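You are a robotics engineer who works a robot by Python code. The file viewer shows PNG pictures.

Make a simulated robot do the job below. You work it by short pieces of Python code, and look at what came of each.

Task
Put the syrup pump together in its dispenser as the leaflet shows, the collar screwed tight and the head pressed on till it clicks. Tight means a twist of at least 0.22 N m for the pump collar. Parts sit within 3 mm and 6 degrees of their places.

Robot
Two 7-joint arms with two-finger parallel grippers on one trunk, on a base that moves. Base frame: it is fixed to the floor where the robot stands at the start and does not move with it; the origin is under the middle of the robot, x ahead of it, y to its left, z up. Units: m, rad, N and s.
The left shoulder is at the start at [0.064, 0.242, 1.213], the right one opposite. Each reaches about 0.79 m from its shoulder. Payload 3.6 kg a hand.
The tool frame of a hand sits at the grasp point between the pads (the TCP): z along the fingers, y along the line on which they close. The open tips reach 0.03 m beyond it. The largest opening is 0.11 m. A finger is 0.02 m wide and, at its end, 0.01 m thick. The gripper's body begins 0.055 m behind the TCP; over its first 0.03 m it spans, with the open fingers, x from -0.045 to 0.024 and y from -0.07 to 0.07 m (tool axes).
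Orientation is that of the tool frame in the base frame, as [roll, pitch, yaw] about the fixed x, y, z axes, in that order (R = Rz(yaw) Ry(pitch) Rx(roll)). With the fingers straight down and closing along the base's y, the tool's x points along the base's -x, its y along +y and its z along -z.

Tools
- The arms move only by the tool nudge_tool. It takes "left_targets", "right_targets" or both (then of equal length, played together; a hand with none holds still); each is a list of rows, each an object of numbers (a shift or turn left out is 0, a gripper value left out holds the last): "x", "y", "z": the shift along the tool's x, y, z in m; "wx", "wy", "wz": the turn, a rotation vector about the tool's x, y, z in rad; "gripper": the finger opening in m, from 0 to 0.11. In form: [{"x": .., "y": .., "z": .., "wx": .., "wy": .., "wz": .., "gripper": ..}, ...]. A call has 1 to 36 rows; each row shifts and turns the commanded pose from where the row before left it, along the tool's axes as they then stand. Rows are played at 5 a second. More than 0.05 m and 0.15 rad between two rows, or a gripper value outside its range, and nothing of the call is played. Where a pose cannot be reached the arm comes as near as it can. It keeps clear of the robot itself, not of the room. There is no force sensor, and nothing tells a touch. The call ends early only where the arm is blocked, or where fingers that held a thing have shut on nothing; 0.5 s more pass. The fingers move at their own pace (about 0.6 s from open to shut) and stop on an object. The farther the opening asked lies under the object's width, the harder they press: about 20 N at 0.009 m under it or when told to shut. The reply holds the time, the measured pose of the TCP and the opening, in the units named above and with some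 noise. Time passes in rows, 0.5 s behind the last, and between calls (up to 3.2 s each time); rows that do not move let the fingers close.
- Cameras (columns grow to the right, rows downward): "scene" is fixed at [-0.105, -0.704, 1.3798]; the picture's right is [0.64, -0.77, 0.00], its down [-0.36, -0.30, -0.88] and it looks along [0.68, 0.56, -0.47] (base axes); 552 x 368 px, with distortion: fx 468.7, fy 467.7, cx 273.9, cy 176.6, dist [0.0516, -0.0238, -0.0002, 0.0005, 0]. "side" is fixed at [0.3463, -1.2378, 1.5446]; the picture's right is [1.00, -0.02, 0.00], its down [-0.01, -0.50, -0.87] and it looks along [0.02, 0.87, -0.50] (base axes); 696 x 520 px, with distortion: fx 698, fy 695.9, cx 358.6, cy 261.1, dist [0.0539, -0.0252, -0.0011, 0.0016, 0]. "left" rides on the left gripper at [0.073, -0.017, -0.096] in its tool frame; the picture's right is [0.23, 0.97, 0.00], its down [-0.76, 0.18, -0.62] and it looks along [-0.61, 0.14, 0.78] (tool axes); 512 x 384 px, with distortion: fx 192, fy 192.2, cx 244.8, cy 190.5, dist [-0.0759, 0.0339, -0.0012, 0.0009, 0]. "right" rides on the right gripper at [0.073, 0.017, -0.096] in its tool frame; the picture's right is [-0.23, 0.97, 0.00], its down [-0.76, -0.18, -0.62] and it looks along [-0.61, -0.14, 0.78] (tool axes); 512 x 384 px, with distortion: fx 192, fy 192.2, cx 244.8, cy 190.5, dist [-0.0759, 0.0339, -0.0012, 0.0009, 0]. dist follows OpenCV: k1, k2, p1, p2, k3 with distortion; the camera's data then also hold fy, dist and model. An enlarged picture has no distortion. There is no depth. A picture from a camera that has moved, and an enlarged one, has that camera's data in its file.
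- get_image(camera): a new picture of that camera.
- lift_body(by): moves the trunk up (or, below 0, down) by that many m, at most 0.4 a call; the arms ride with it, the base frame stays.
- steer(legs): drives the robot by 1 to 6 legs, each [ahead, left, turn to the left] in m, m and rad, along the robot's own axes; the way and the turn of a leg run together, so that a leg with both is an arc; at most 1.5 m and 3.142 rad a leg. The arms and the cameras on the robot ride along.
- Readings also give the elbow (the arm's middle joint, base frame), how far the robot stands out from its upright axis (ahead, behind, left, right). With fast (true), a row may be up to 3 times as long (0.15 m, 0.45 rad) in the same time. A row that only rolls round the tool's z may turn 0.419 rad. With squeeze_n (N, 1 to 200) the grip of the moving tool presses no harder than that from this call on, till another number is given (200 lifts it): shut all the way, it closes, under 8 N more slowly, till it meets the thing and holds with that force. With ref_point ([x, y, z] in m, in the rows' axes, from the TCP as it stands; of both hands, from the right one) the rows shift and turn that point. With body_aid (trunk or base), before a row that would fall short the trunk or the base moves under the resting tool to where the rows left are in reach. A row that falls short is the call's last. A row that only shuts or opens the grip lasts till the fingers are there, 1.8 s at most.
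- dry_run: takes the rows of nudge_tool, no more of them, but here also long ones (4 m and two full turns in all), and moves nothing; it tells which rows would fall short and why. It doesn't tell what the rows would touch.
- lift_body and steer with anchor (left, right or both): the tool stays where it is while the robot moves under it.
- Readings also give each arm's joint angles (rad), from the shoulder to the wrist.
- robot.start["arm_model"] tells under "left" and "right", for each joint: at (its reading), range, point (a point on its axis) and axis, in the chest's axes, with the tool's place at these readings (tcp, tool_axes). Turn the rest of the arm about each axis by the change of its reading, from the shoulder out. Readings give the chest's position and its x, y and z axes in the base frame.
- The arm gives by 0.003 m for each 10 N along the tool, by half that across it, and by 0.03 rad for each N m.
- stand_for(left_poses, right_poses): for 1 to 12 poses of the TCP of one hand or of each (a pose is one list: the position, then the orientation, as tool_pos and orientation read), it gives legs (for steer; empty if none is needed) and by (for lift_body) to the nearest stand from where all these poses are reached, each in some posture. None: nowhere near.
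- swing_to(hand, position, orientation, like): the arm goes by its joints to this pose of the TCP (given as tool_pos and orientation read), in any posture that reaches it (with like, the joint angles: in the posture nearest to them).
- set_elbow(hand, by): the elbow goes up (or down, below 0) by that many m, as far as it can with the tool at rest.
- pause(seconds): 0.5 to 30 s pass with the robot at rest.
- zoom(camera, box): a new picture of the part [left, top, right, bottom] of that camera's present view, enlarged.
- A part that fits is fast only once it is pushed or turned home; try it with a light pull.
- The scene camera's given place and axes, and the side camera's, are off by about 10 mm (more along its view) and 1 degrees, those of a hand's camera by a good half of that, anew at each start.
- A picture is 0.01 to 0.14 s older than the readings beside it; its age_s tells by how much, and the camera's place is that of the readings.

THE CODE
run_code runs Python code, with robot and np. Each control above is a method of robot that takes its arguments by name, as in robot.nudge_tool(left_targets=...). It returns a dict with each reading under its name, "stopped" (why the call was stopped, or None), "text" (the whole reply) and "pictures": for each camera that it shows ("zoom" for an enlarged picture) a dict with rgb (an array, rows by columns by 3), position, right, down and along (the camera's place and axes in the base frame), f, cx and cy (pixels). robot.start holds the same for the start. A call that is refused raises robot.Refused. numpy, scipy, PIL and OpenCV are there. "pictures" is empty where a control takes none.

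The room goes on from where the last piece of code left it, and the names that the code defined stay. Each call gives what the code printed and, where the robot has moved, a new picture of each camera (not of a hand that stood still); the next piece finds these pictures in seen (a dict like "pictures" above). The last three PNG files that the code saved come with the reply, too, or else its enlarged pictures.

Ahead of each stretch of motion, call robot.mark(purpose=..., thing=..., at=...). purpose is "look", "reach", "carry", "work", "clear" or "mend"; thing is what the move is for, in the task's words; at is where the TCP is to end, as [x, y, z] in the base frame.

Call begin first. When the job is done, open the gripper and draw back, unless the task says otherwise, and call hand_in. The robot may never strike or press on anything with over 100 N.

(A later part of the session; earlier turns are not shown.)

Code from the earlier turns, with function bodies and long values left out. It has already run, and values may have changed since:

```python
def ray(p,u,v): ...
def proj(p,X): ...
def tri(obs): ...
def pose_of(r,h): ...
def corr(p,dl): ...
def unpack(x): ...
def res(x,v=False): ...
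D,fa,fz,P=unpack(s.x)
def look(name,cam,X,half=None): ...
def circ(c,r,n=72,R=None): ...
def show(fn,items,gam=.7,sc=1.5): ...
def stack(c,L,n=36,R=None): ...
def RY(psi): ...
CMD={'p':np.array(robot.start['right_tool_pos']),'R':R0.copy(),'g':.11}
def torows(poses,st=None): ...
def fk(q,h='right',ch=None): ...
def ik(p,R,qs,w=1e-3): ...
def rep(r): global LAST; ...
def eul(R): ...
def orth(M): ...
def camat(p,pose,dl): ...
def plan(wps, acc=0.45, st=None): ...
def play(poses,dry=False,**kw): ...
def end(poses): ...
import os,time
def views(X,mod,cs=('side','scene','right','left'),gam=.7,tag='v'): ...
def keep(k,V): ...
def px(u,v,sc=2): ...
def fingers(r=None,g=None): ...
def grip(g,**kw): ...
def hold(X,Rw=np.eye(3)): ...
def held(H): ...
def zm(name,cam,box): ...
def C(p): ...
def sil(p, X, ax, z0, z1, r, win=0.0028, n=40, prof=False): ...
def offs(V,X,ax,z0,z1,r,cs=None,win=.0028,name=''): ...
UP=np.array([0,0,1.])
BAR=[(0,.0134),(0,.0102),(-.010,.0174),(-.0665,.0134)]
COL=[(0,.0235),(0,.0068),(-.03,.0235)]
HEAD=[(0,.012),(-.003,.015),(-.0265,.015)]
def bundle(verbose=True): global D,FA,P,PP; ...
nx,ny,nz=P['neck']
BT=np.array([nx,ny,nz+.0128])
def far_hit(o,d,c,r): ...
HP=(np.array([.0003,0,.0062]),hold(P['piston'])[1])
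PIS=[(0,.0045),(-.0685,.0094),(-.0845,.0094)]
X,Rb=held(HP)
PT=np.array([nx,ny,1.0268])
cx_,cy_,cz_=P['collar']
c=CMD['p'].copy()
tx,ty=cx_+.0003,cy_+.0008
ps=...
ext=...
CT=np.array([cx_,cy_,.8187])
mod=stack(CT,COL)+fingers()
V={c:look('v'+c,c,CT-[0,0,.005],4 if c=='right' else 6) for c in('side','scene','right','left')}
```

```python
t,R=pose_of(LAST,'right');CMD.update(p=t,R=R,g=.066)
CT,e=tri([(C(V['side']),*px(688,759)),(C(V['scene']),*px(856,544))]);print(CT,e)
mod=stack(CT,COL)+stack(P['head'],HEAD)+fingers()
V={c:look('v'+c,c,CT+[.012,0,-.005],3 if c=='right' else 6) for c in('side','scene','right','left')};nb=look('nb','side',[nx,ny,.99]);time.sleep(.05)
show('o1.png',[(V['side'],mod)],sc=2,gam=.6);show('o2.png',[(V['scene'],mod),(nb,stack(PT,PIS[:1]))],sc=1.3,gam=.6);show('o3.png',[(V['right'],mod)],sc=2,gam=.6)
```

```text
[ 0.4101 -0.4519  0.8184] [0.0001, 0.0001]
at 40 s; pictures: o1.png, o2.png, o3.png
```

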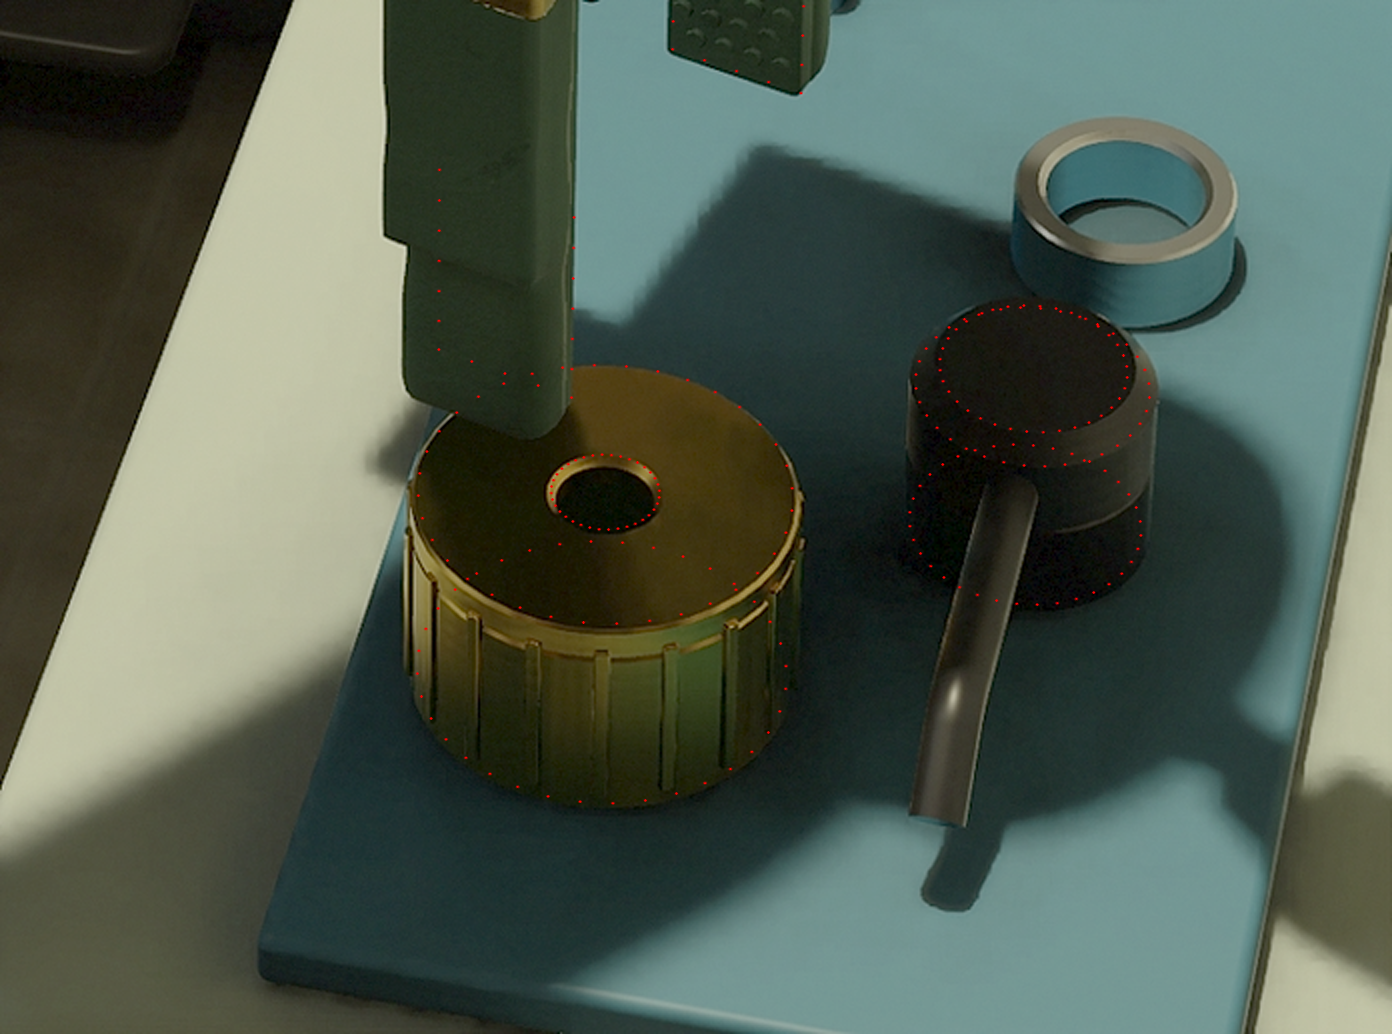

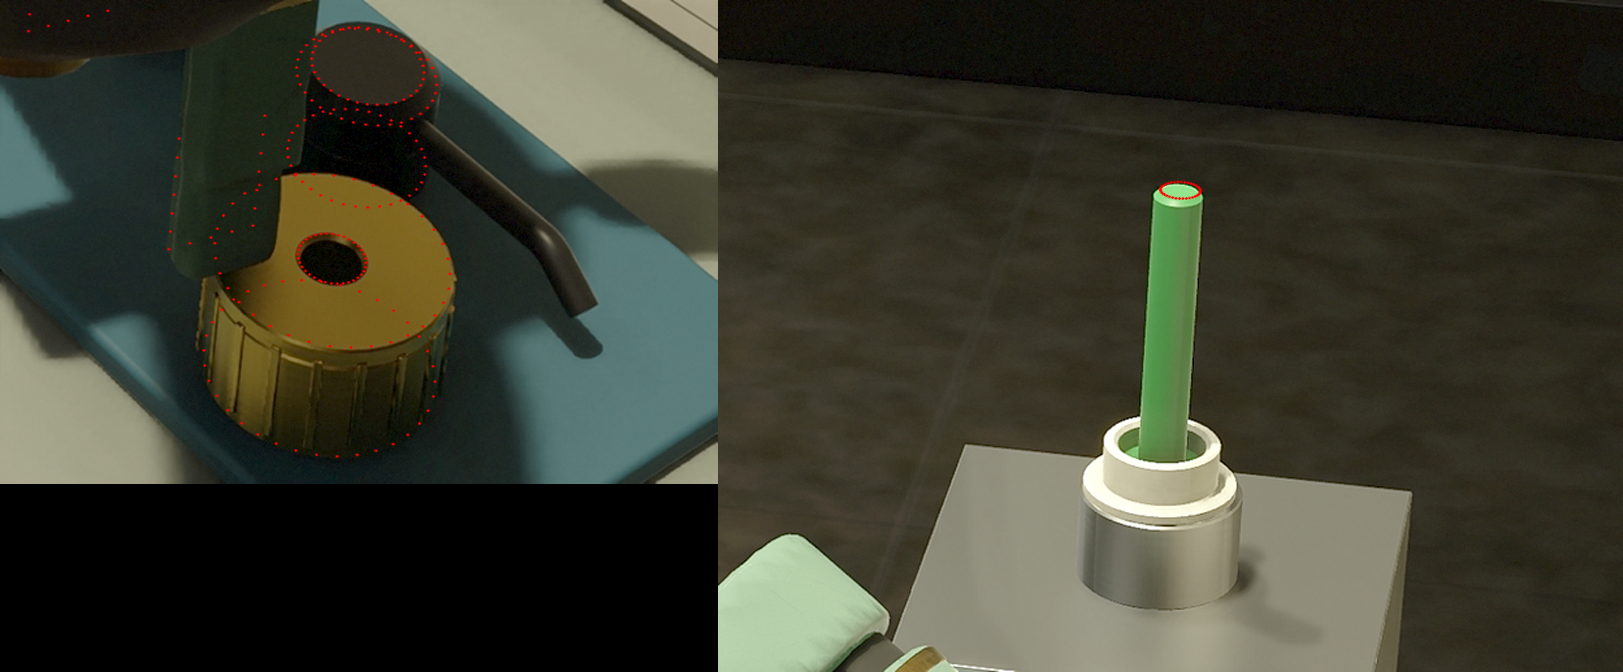

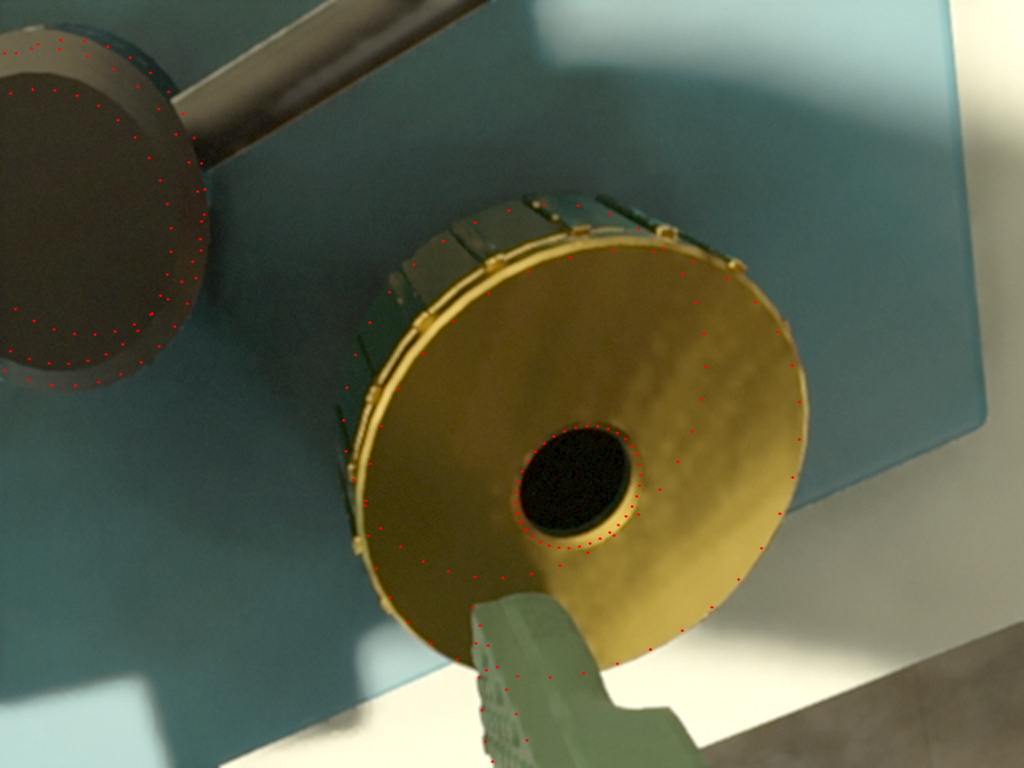

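```python
robot.mark(purpose='mend',thing='pump collar',at=[float(CT[0]),float(CT[1]),.86])
c=CMD['p'].copy()
play(plan([dict(p=c+[0,0,.02],b=.009,v=.08),dict(p=[CT[0],CT[1],.861],R=RY(165),v=.12)],acc=.3))
COL=[(0,.0235),(0,.007),(-.03,.024)]
mod=stack(CT,COL)+fingers()
V={c:look('v'+c,c,CT-[0,0,.002],4 if c=='right' else 6) for c in('side','scene','right','left')};time.sleep(.05)
show('o1.png',[(V['side'],mod)],sc=2,gam=.6);show('o2.png',[(V['scene'],mod)],sc=2,gam=.6);show('o3.png',[(V['right'],mod),(V['left'],mod)],gam=.6)
```

```text
7 rows
t 41.8 stopped None | pos [ 0.4094 -0.4527  0.8604] cmd [ 0.4101 -0.4519  0.861 ] d mm [-0.7 -0.8 -0.6] drot(base) [0.0007 0.005  0.0008] grip 0.066
  q [1.068, 1.316, -1.34, 1.721, 1.777, -1.456, -2.037] chest [0.0458, -0.0007, 1.2138] left [0.3462, -0.0396, 1.1341] base [-0.0018, 0.0026, 0.001]
at 42 s; pictures: scene, right, side, o1.png, o2.png, o3.png
```

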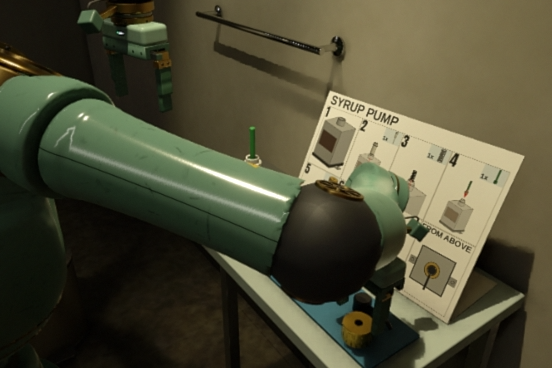

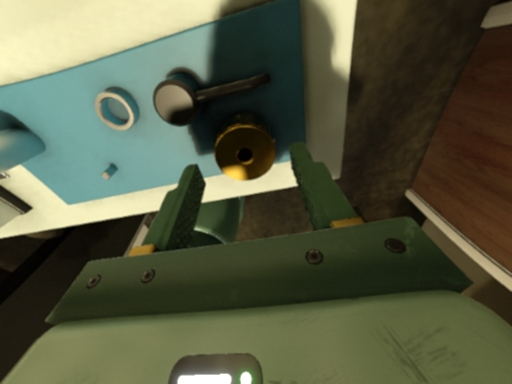

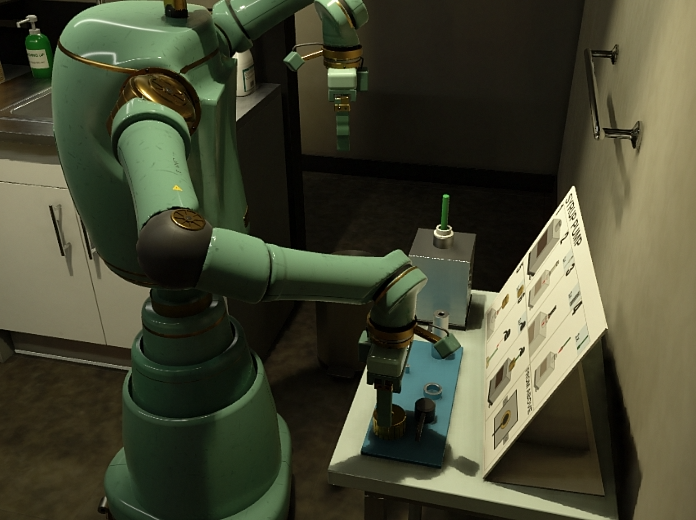

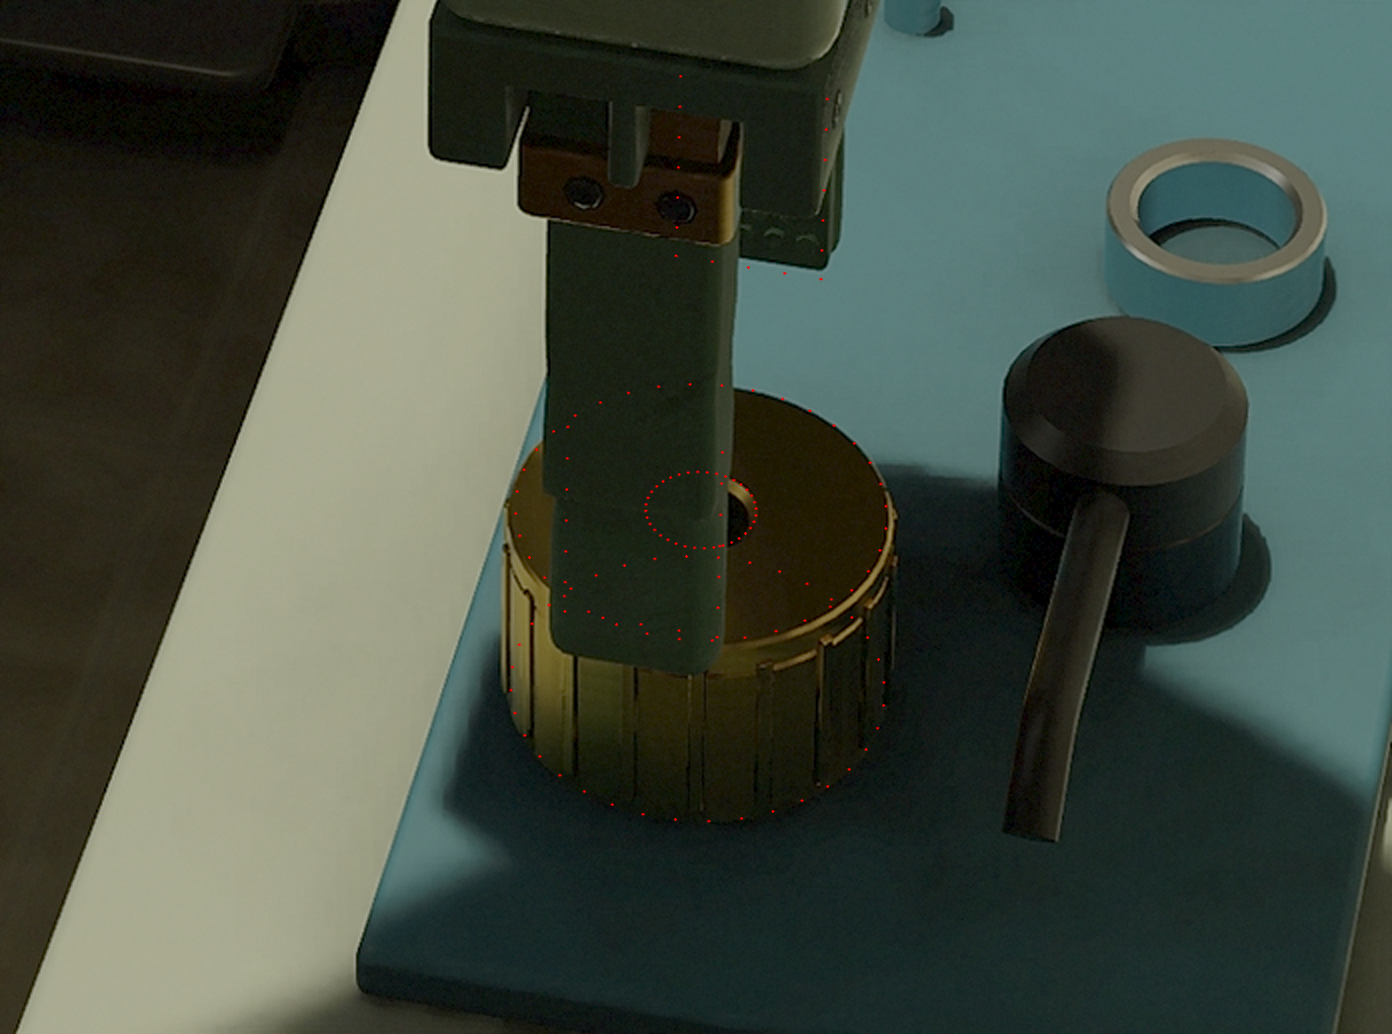

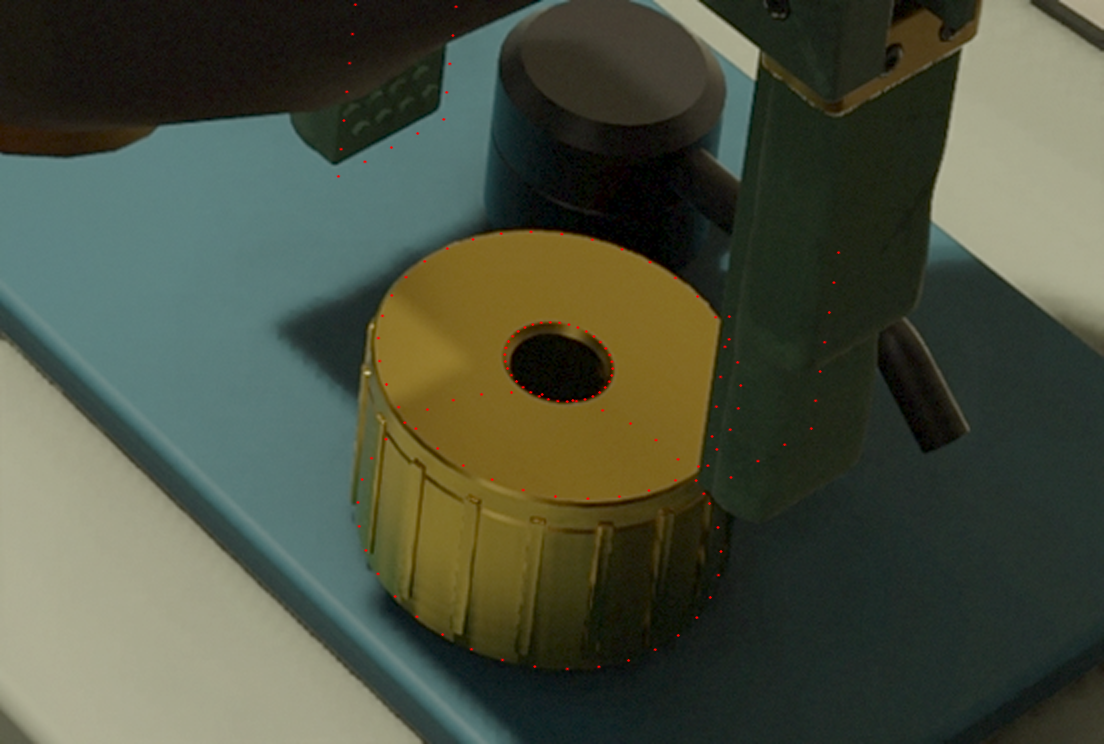

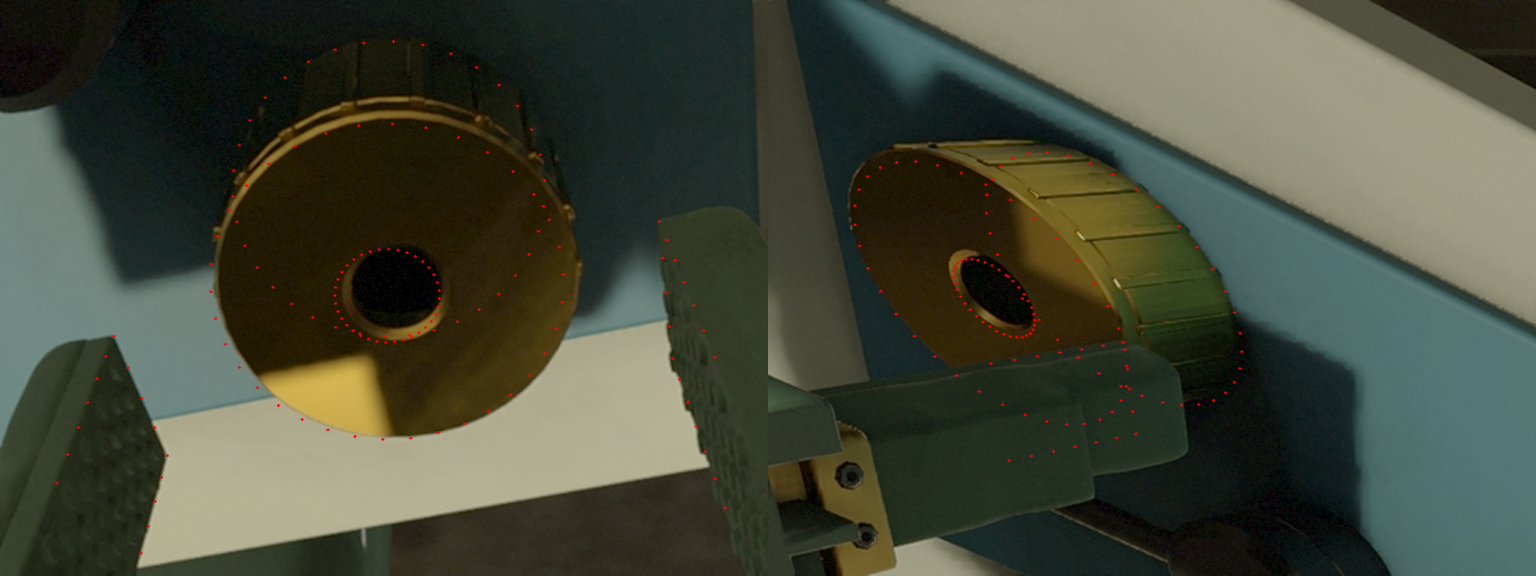

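```python
def shiftfit(items):
    # items: (picture, 3D point, observed-minus-model pixel shift, sign) ; sign +1: point rides with the hand, -1: camera rides with it
    A=[];b=[]
    for p,X,d,sg in items:
        q=C(p);J=np.stack([(proj(q,X+1e-4*e)[0]-proj(q,X)[0])/1e-4 for e in np.eye(3)],1)*sg;A.append(J);b.append(d)
    A=np.vstack(A);b=np.concatenate(b);d=np.linalg.lstsq(A,b,rcond=None)[0];print('shift mm',(d*1e3).round(2),'res',(A@d-b).round(1));return d
t,R=pose_of(LAST,'right');F=t+R@[0,-.033,.03]
d=shiftfit([(V['side'],F,np.array([5,-10.5])/2,1),(V['scene'],F,np.array([-3,-12.5])/2,1),(V['right'],CT,np.array([7.5,-4.5])/1.5,-1)])
T=t+d;print('true',T,'true-cmd',T-CMD['p'],'collar-true',CT-T)
```

```text
shift mm [0.55 0.85 1.21] res [-0.5 -0.6  0.2  0.3  0.1  0.4]
true [ 0.41   -0.4518  0.8616] true-cmd [-0.0001  0.0001  0.0006] collar-true [ 0.0001 -0.0001 -0.0432]
at 42 s; pictures: none, as the robot has not moved
```

```python
robot.mark(purpose='reach',thing='pump collar',at=[float(CT[0]),float(CT[1]),.831])
c=CMD['p'].copy()
ps=plan([dict(p=[c[0],c[1],.8306],g=.06,v=.05)],acc=.25);ps.append((ps[-1][0],ps[-1][1],0.))
play(ps)
HC=(np.array([0,0,.0128]),hold(CT)[1]);X,Rb=held(HC)
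mod=stack(X,COL,R=Rb)+fingers()
V={c:look('v'+c,c,CT-[0,0,.002],4 if c=='right' else 6) for c in('side','scene','right')};time.sleep(.05)
show('o1.png',[(V['side'],stack(CT,COL)+fingers())],sc=2,gam=.6);show('o2.png',[(V['scene'],stack(CT,COL)+fingers())],sc=2,gam=.6);show('o3.png',[(V['right'],mod)],sc=2,gam=.6)
```

```text
6 rows
t 44.0 stopped None | pos [ 0.4092 -0.4526  0.8298] cmd [ 0.4101 -0.4519  0.8306] d mm [-0.9 -0.7 -0.8] drot(base) [0.0005 0.004  0.0048] grip 0.0484
  q [1.012, 1.274, -1.351, 1.66, 1.717, -1.37, -2.082] chest [0.0458, -0.0007, 1.2138] left [0.3462, -0.0397, 1.1341] base [-0.0018, 0.0026, 0.001]
at 44 s; pictures: scene, right, side, o1.png, o2.png, o3.png
```

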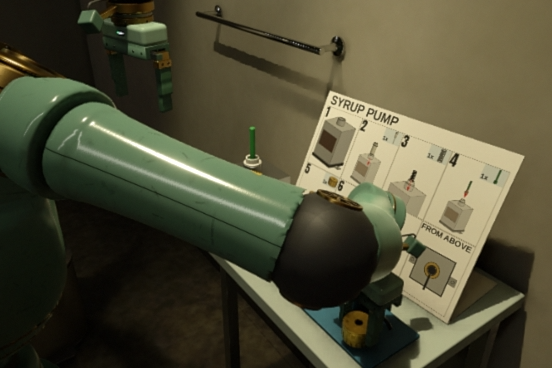

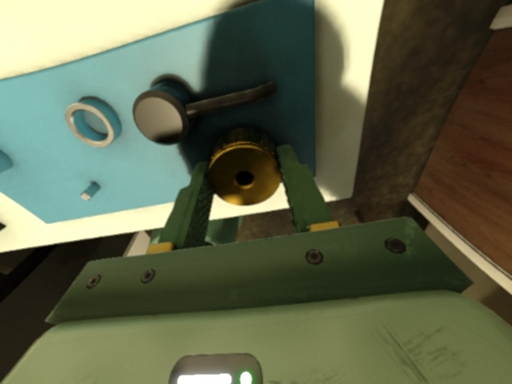

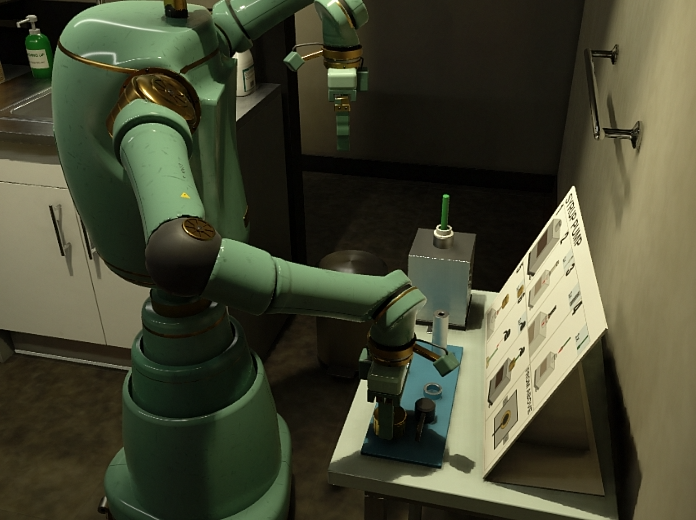

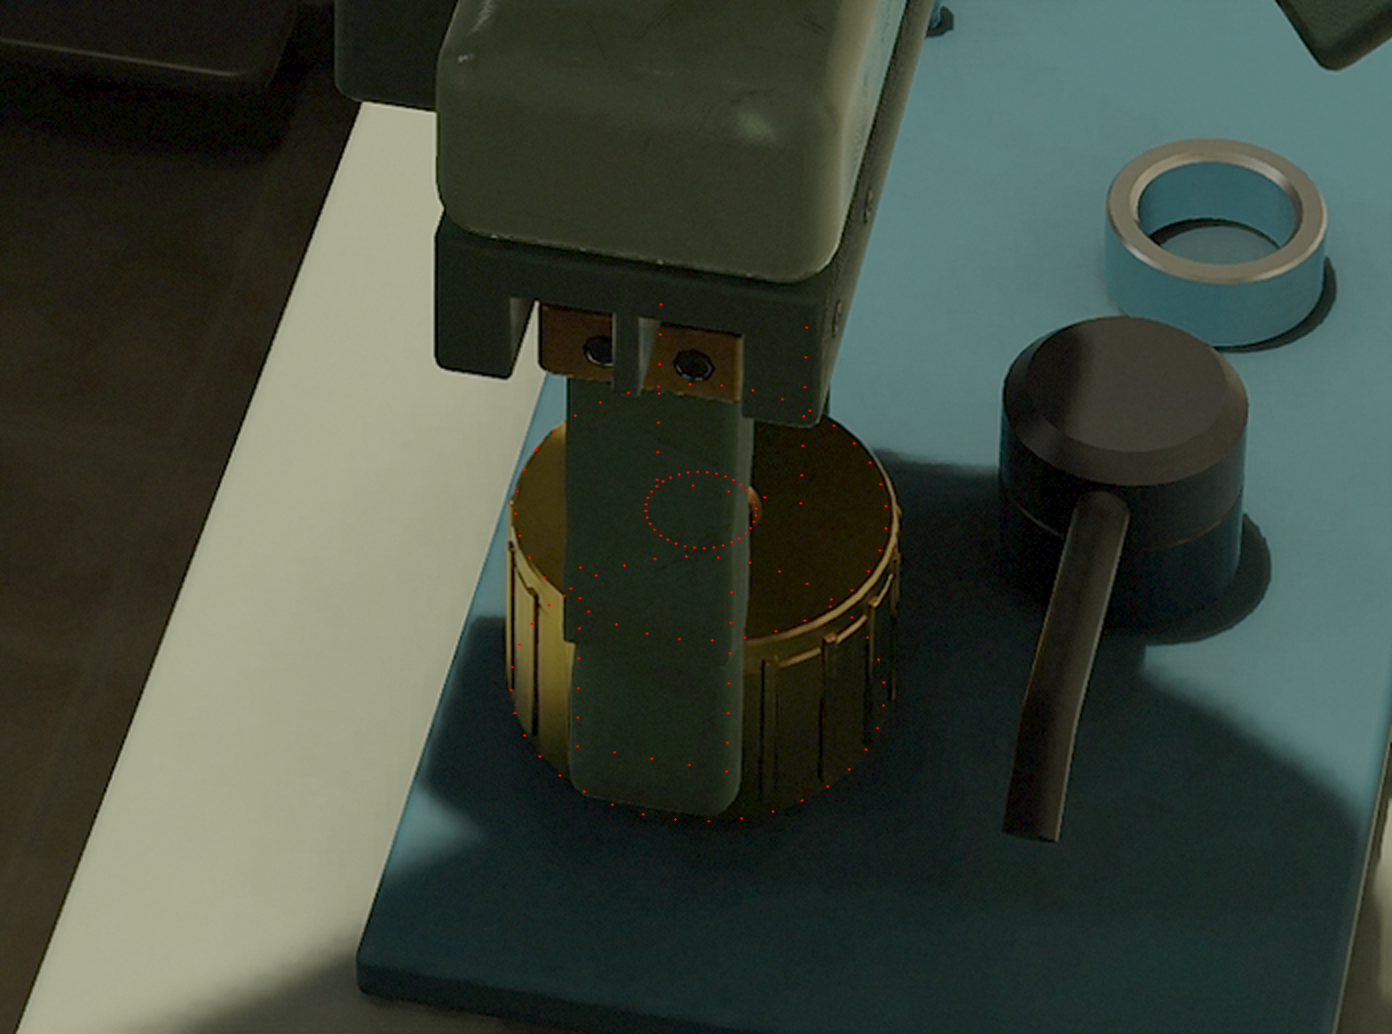

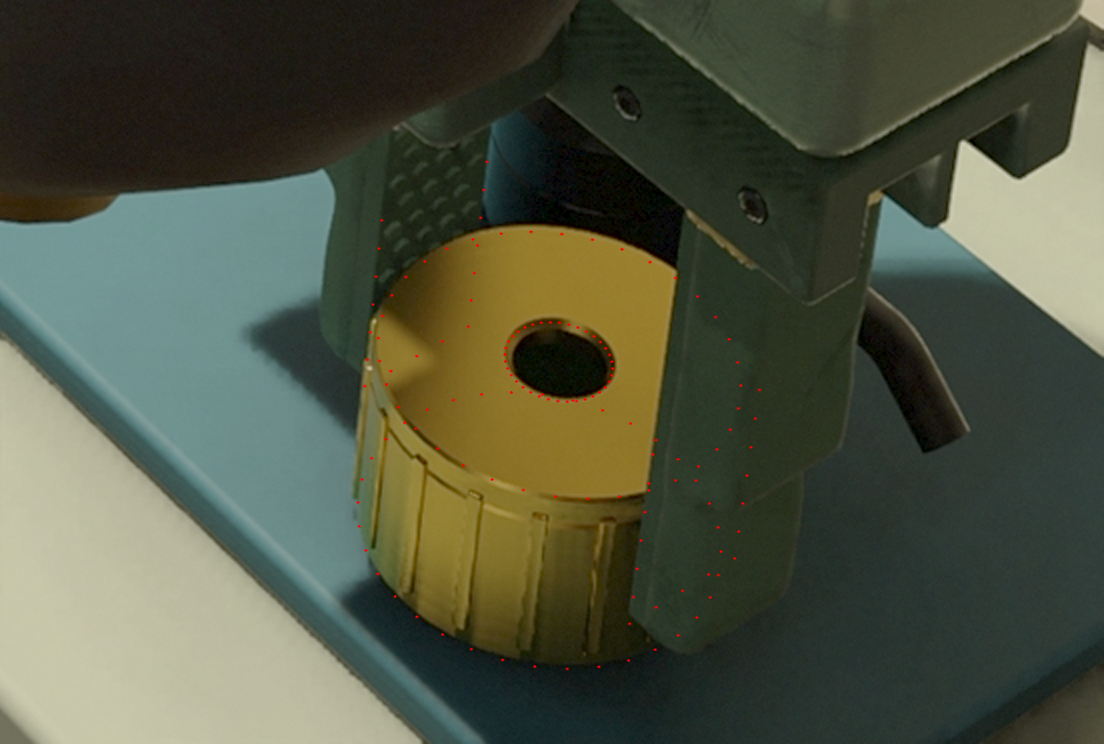

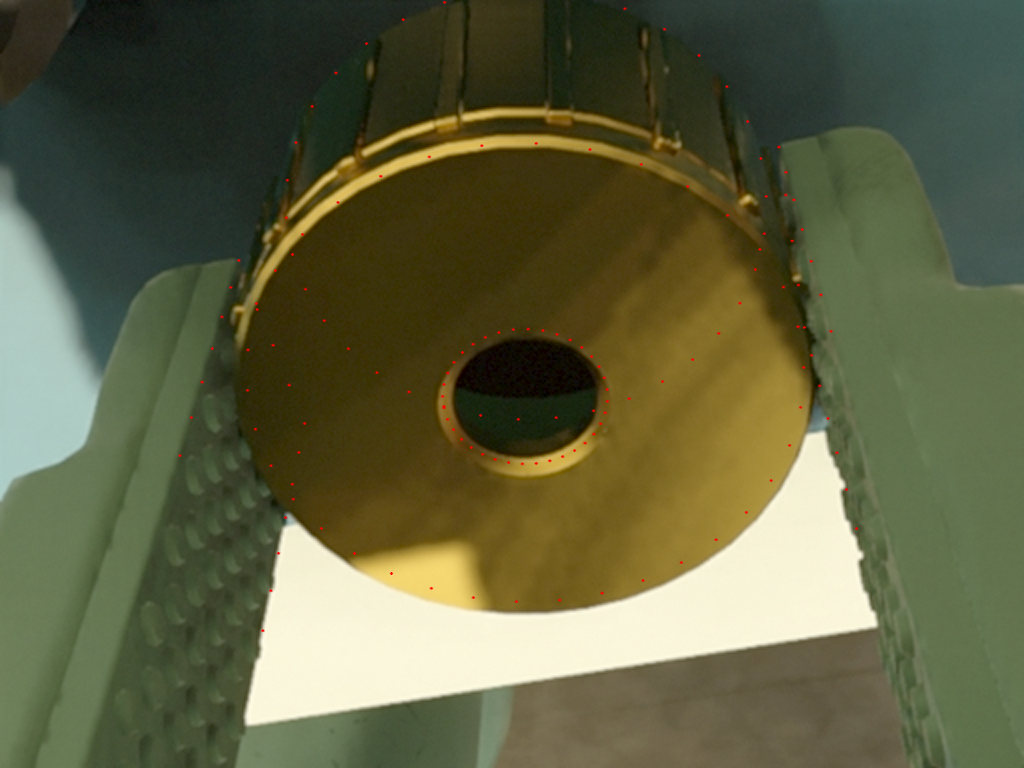

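```python
robot.mark(purpose='carry',thing='pump collar',at=[float(nx),float(ny),.985])
HC=(np.array([0,0,.012]),np.diag([1.,-1,-1]))
c=CMD['p'].copy();tx,ty=.5268,-.1229
ps=plan([dict(p=c+[0,0,.025],v=.1),dict(p=[c[0],c[1],1.03],R=RY(190),b=.09),dict(p=[tx,ty,1.115],R=RY(252),b=.025),dict(p=[tx,ty,1.075],R=RY(255),v=.08),dict(p=[tx,ty,1.050],v=.04)],acc=.35)
dr=robot.dry_run(right_targets=torows([(p,R,None) for p,R,g in ps]))['text'];print(dr)
if 'every row' in dr:
    play(ps)
    X,Rb=held(HC);print(X,Rb[:,2])
    mod=stack(X,COL,R=Rb)+fingers()+stack(PT,[(0,.0053),(-.03,.0053),(-.06,.0053)],16)
    V=views([nx,ny,1.005],mod)
    offs(V,X,Rb[:,2],-.029,-.02,.0243,name='collar',cs=['side','scene']);offs(V,PT,UP,-.045,-.032,.0053,name='stem',cs=['side','scene','left']);offs(V,PT,UP,-.06,-.05,.0053,name='stem low',cs=['side','scene','left'])
```

```text
every row is in reach
20 rows
t 48.4 stopped None | pos [ 0.5261 -0.1234  1.0477] cmd [ 0.5268 -0.1229  1.05  ] d mm [-0.7 -0.5 -2.3] drot(base) [-0.0027  0.0055  0.003 ] grip 0.0484
  q [1.492, 0.421, -1.182, 1.508, 2.251, -2.37, -2.545] chest [0.0461, -0.0006, 1.2135] left [0.3465, -0.0395, 1.134] base [-0.0018, 0.0026, 0.001]
[ 0.526  -0.1234  1.0357] [0.0055 0.0027 1.    ]
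  collar side: lat [ 0.99 -0.16] off -0.68 r 24.70 edges [-25.38  24.02] str [7.5 8.4]
  collar scene: lat [ 0.68 -0.73] off 0.38 r 26.56 edges [-26.18  26.94] str [0.1 0.1]
   collar -> d mm [-0.9  -1.35] abs [ 0.525  -0.1248  1.0112]
  stem side: lat [ 0.99 -0.15] off -0.42 r 5.60 edges [-6.02  5.18] str [ 6.6 18. ]
  stem scene: lat [ 0.68 -0.73] off 0.36 r 5.22 edges [-4.86  5.58] str [10.   5.5]
  stem left: lat [-0.25 -0.97] off 1.36 r 5.38 edges [-4.02  6.74] str [1.2 0.7]
   stem -> d mm [-0.67 -1.19] abs [ 0.5265 -0.1239  0.9883]
  stem low side: lat [ 0.99 -0.15] off -0.46 r 5.64 edges [-6.1   5.18] str [ 8.2 18.2]
  stem low scene: lat [ 0.68 -0.73] off 0.36 r 5.18 edges [-4.82  5.54] str [10.8  5.9]
  stem low left: lat [-0.25 -0.97] off 1.42 r 5.24 edges [-3.82  6.66] str [5.  5.2]
   stem low -> d mm [-0.72 -1.24] abs [ 0.5265 -0.1239  0.9718]
at 48 s; pictures: scene, right, side, o1.png, o2.png, o3.png
```

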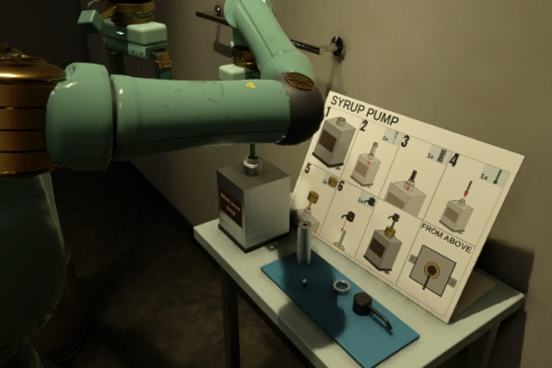

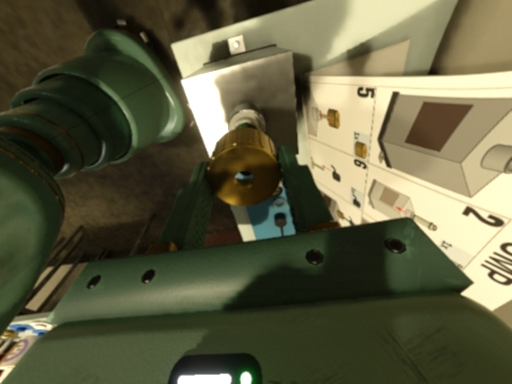

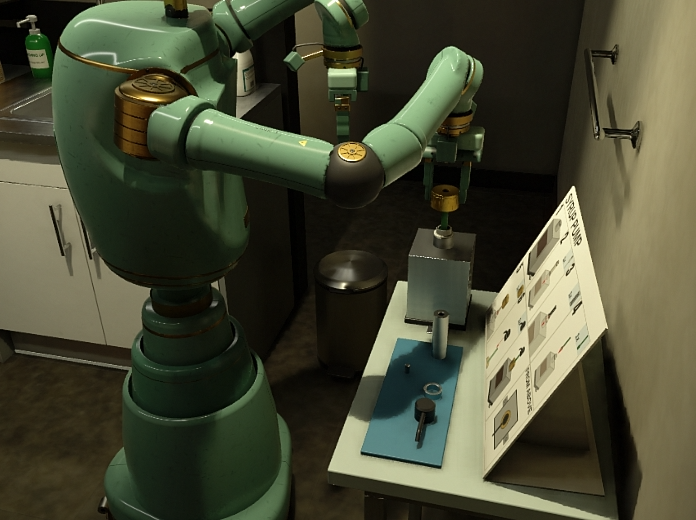

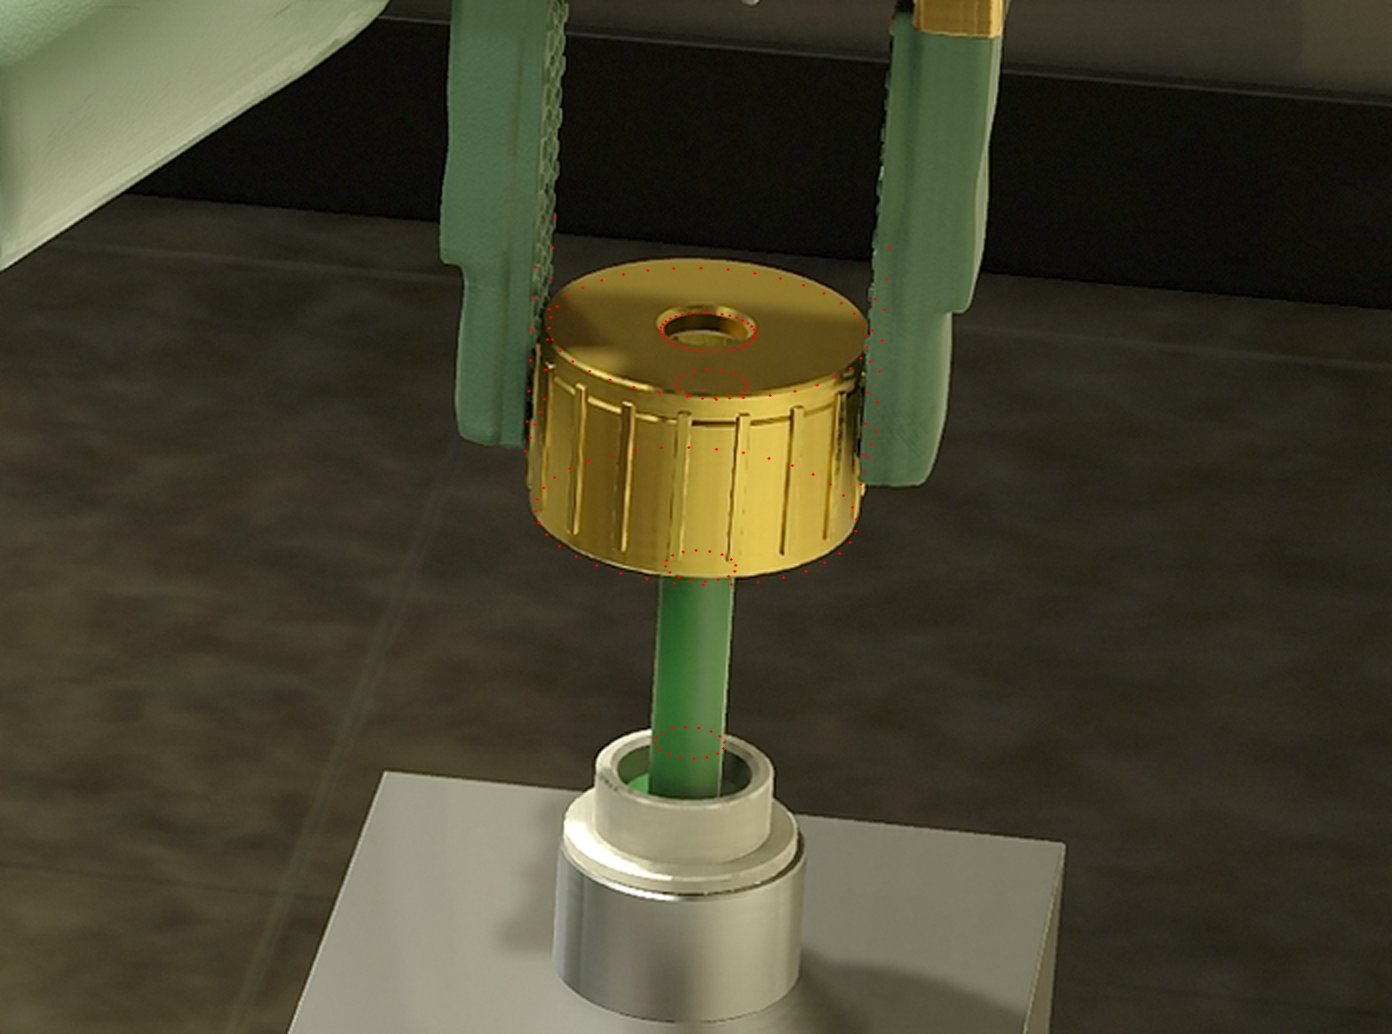

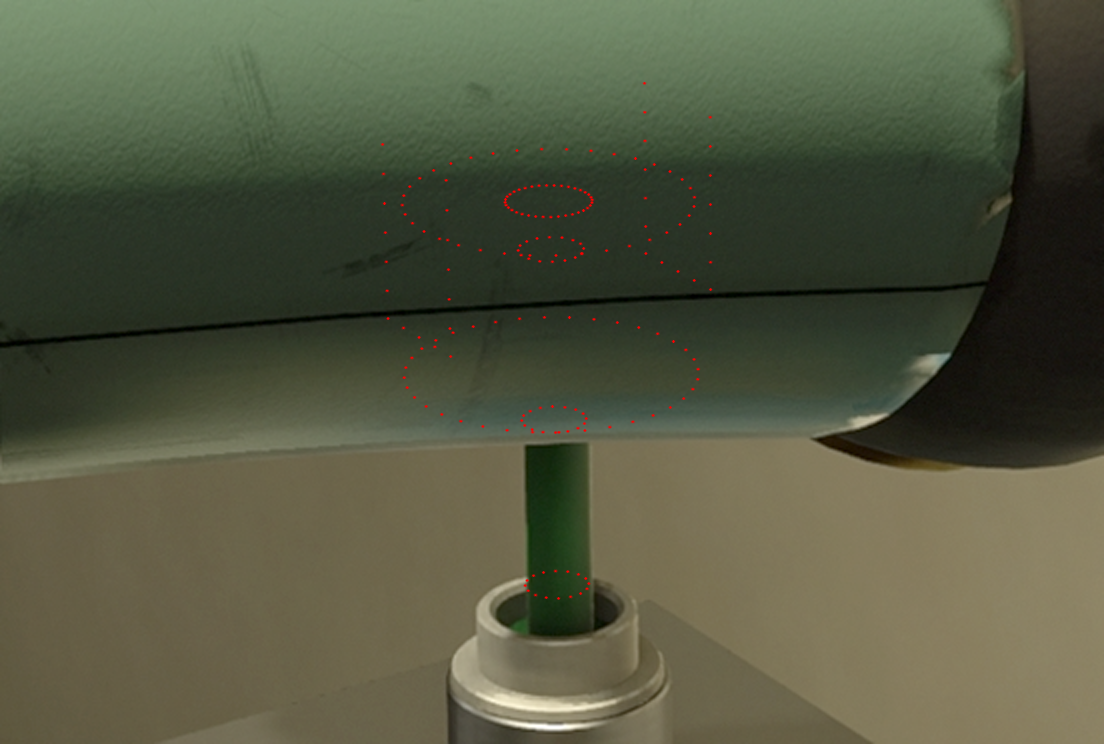

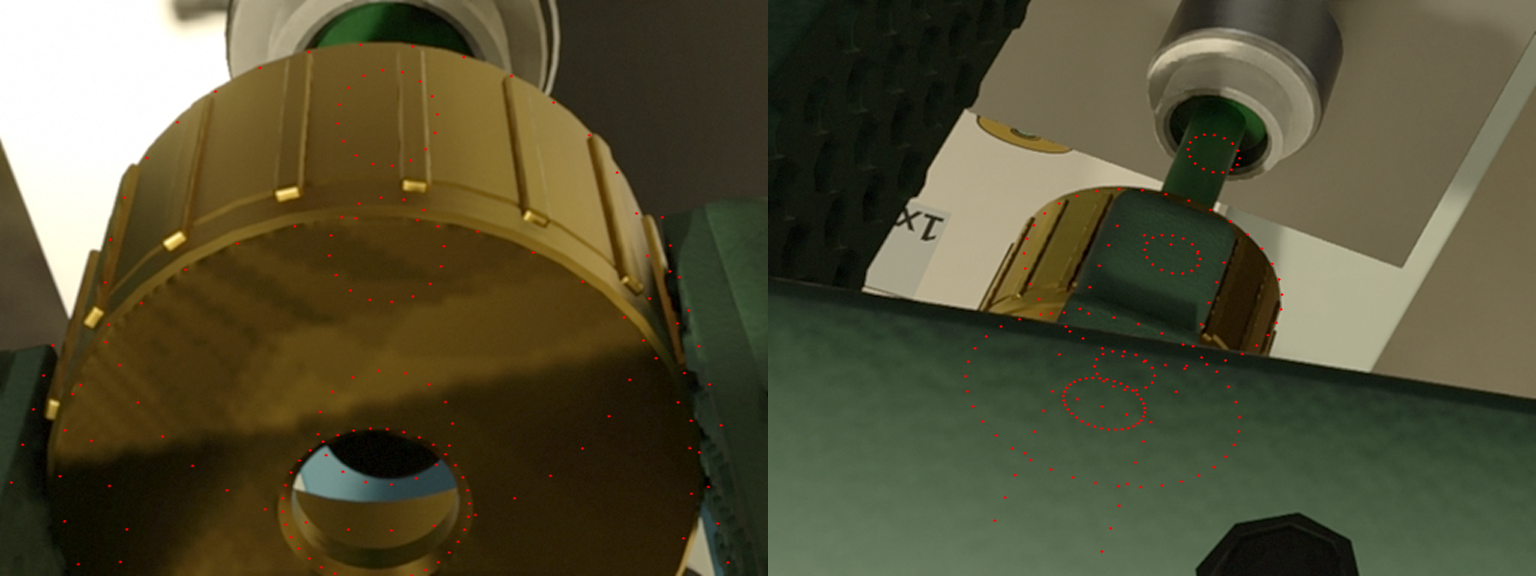

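```python
offs(V,X,Rb[:,2],-.028,-.023,.0243,name='collar',cs=['side','left'])
vr=look('vr','right',X-[0,0,.003]);time.sleep(.05)
PT2=np.array([.5265,-.1238,1.0264])
show('o1.png',[(vr,stack(X,[(0,.0075),(-.001,.0063),(-.004,.0063)],R=Rb)+stack(PT2-[0,0,.0012],[(0,.0043),(-.001,.0053)],24))],sc=2.5,gam=.5)
show('o2.png',[(V['left'],stack(X+[0,0,.0012],[(-.03,.0243)],72,R=Rb)+stack(PT2,[(-.06,.0053)],24))],sc=2.5,gam=.5)
```

```text
collar side: lat [ 0.99 -0.16] off -0.62 r 24.76 edges [-25.38  24.14] str [ 8.1 10.7]
  collar left: lat [-0.25 -0.97] off 0.26 r 24.80 edges [-24.54  25.06] str [19.4 16.5]
   collar -> d mm [-0.64 -0.1 ] abs [ 0.5253 -0.1236  1.0102]
at 48 s; pictures: o1.png, o2.png
```

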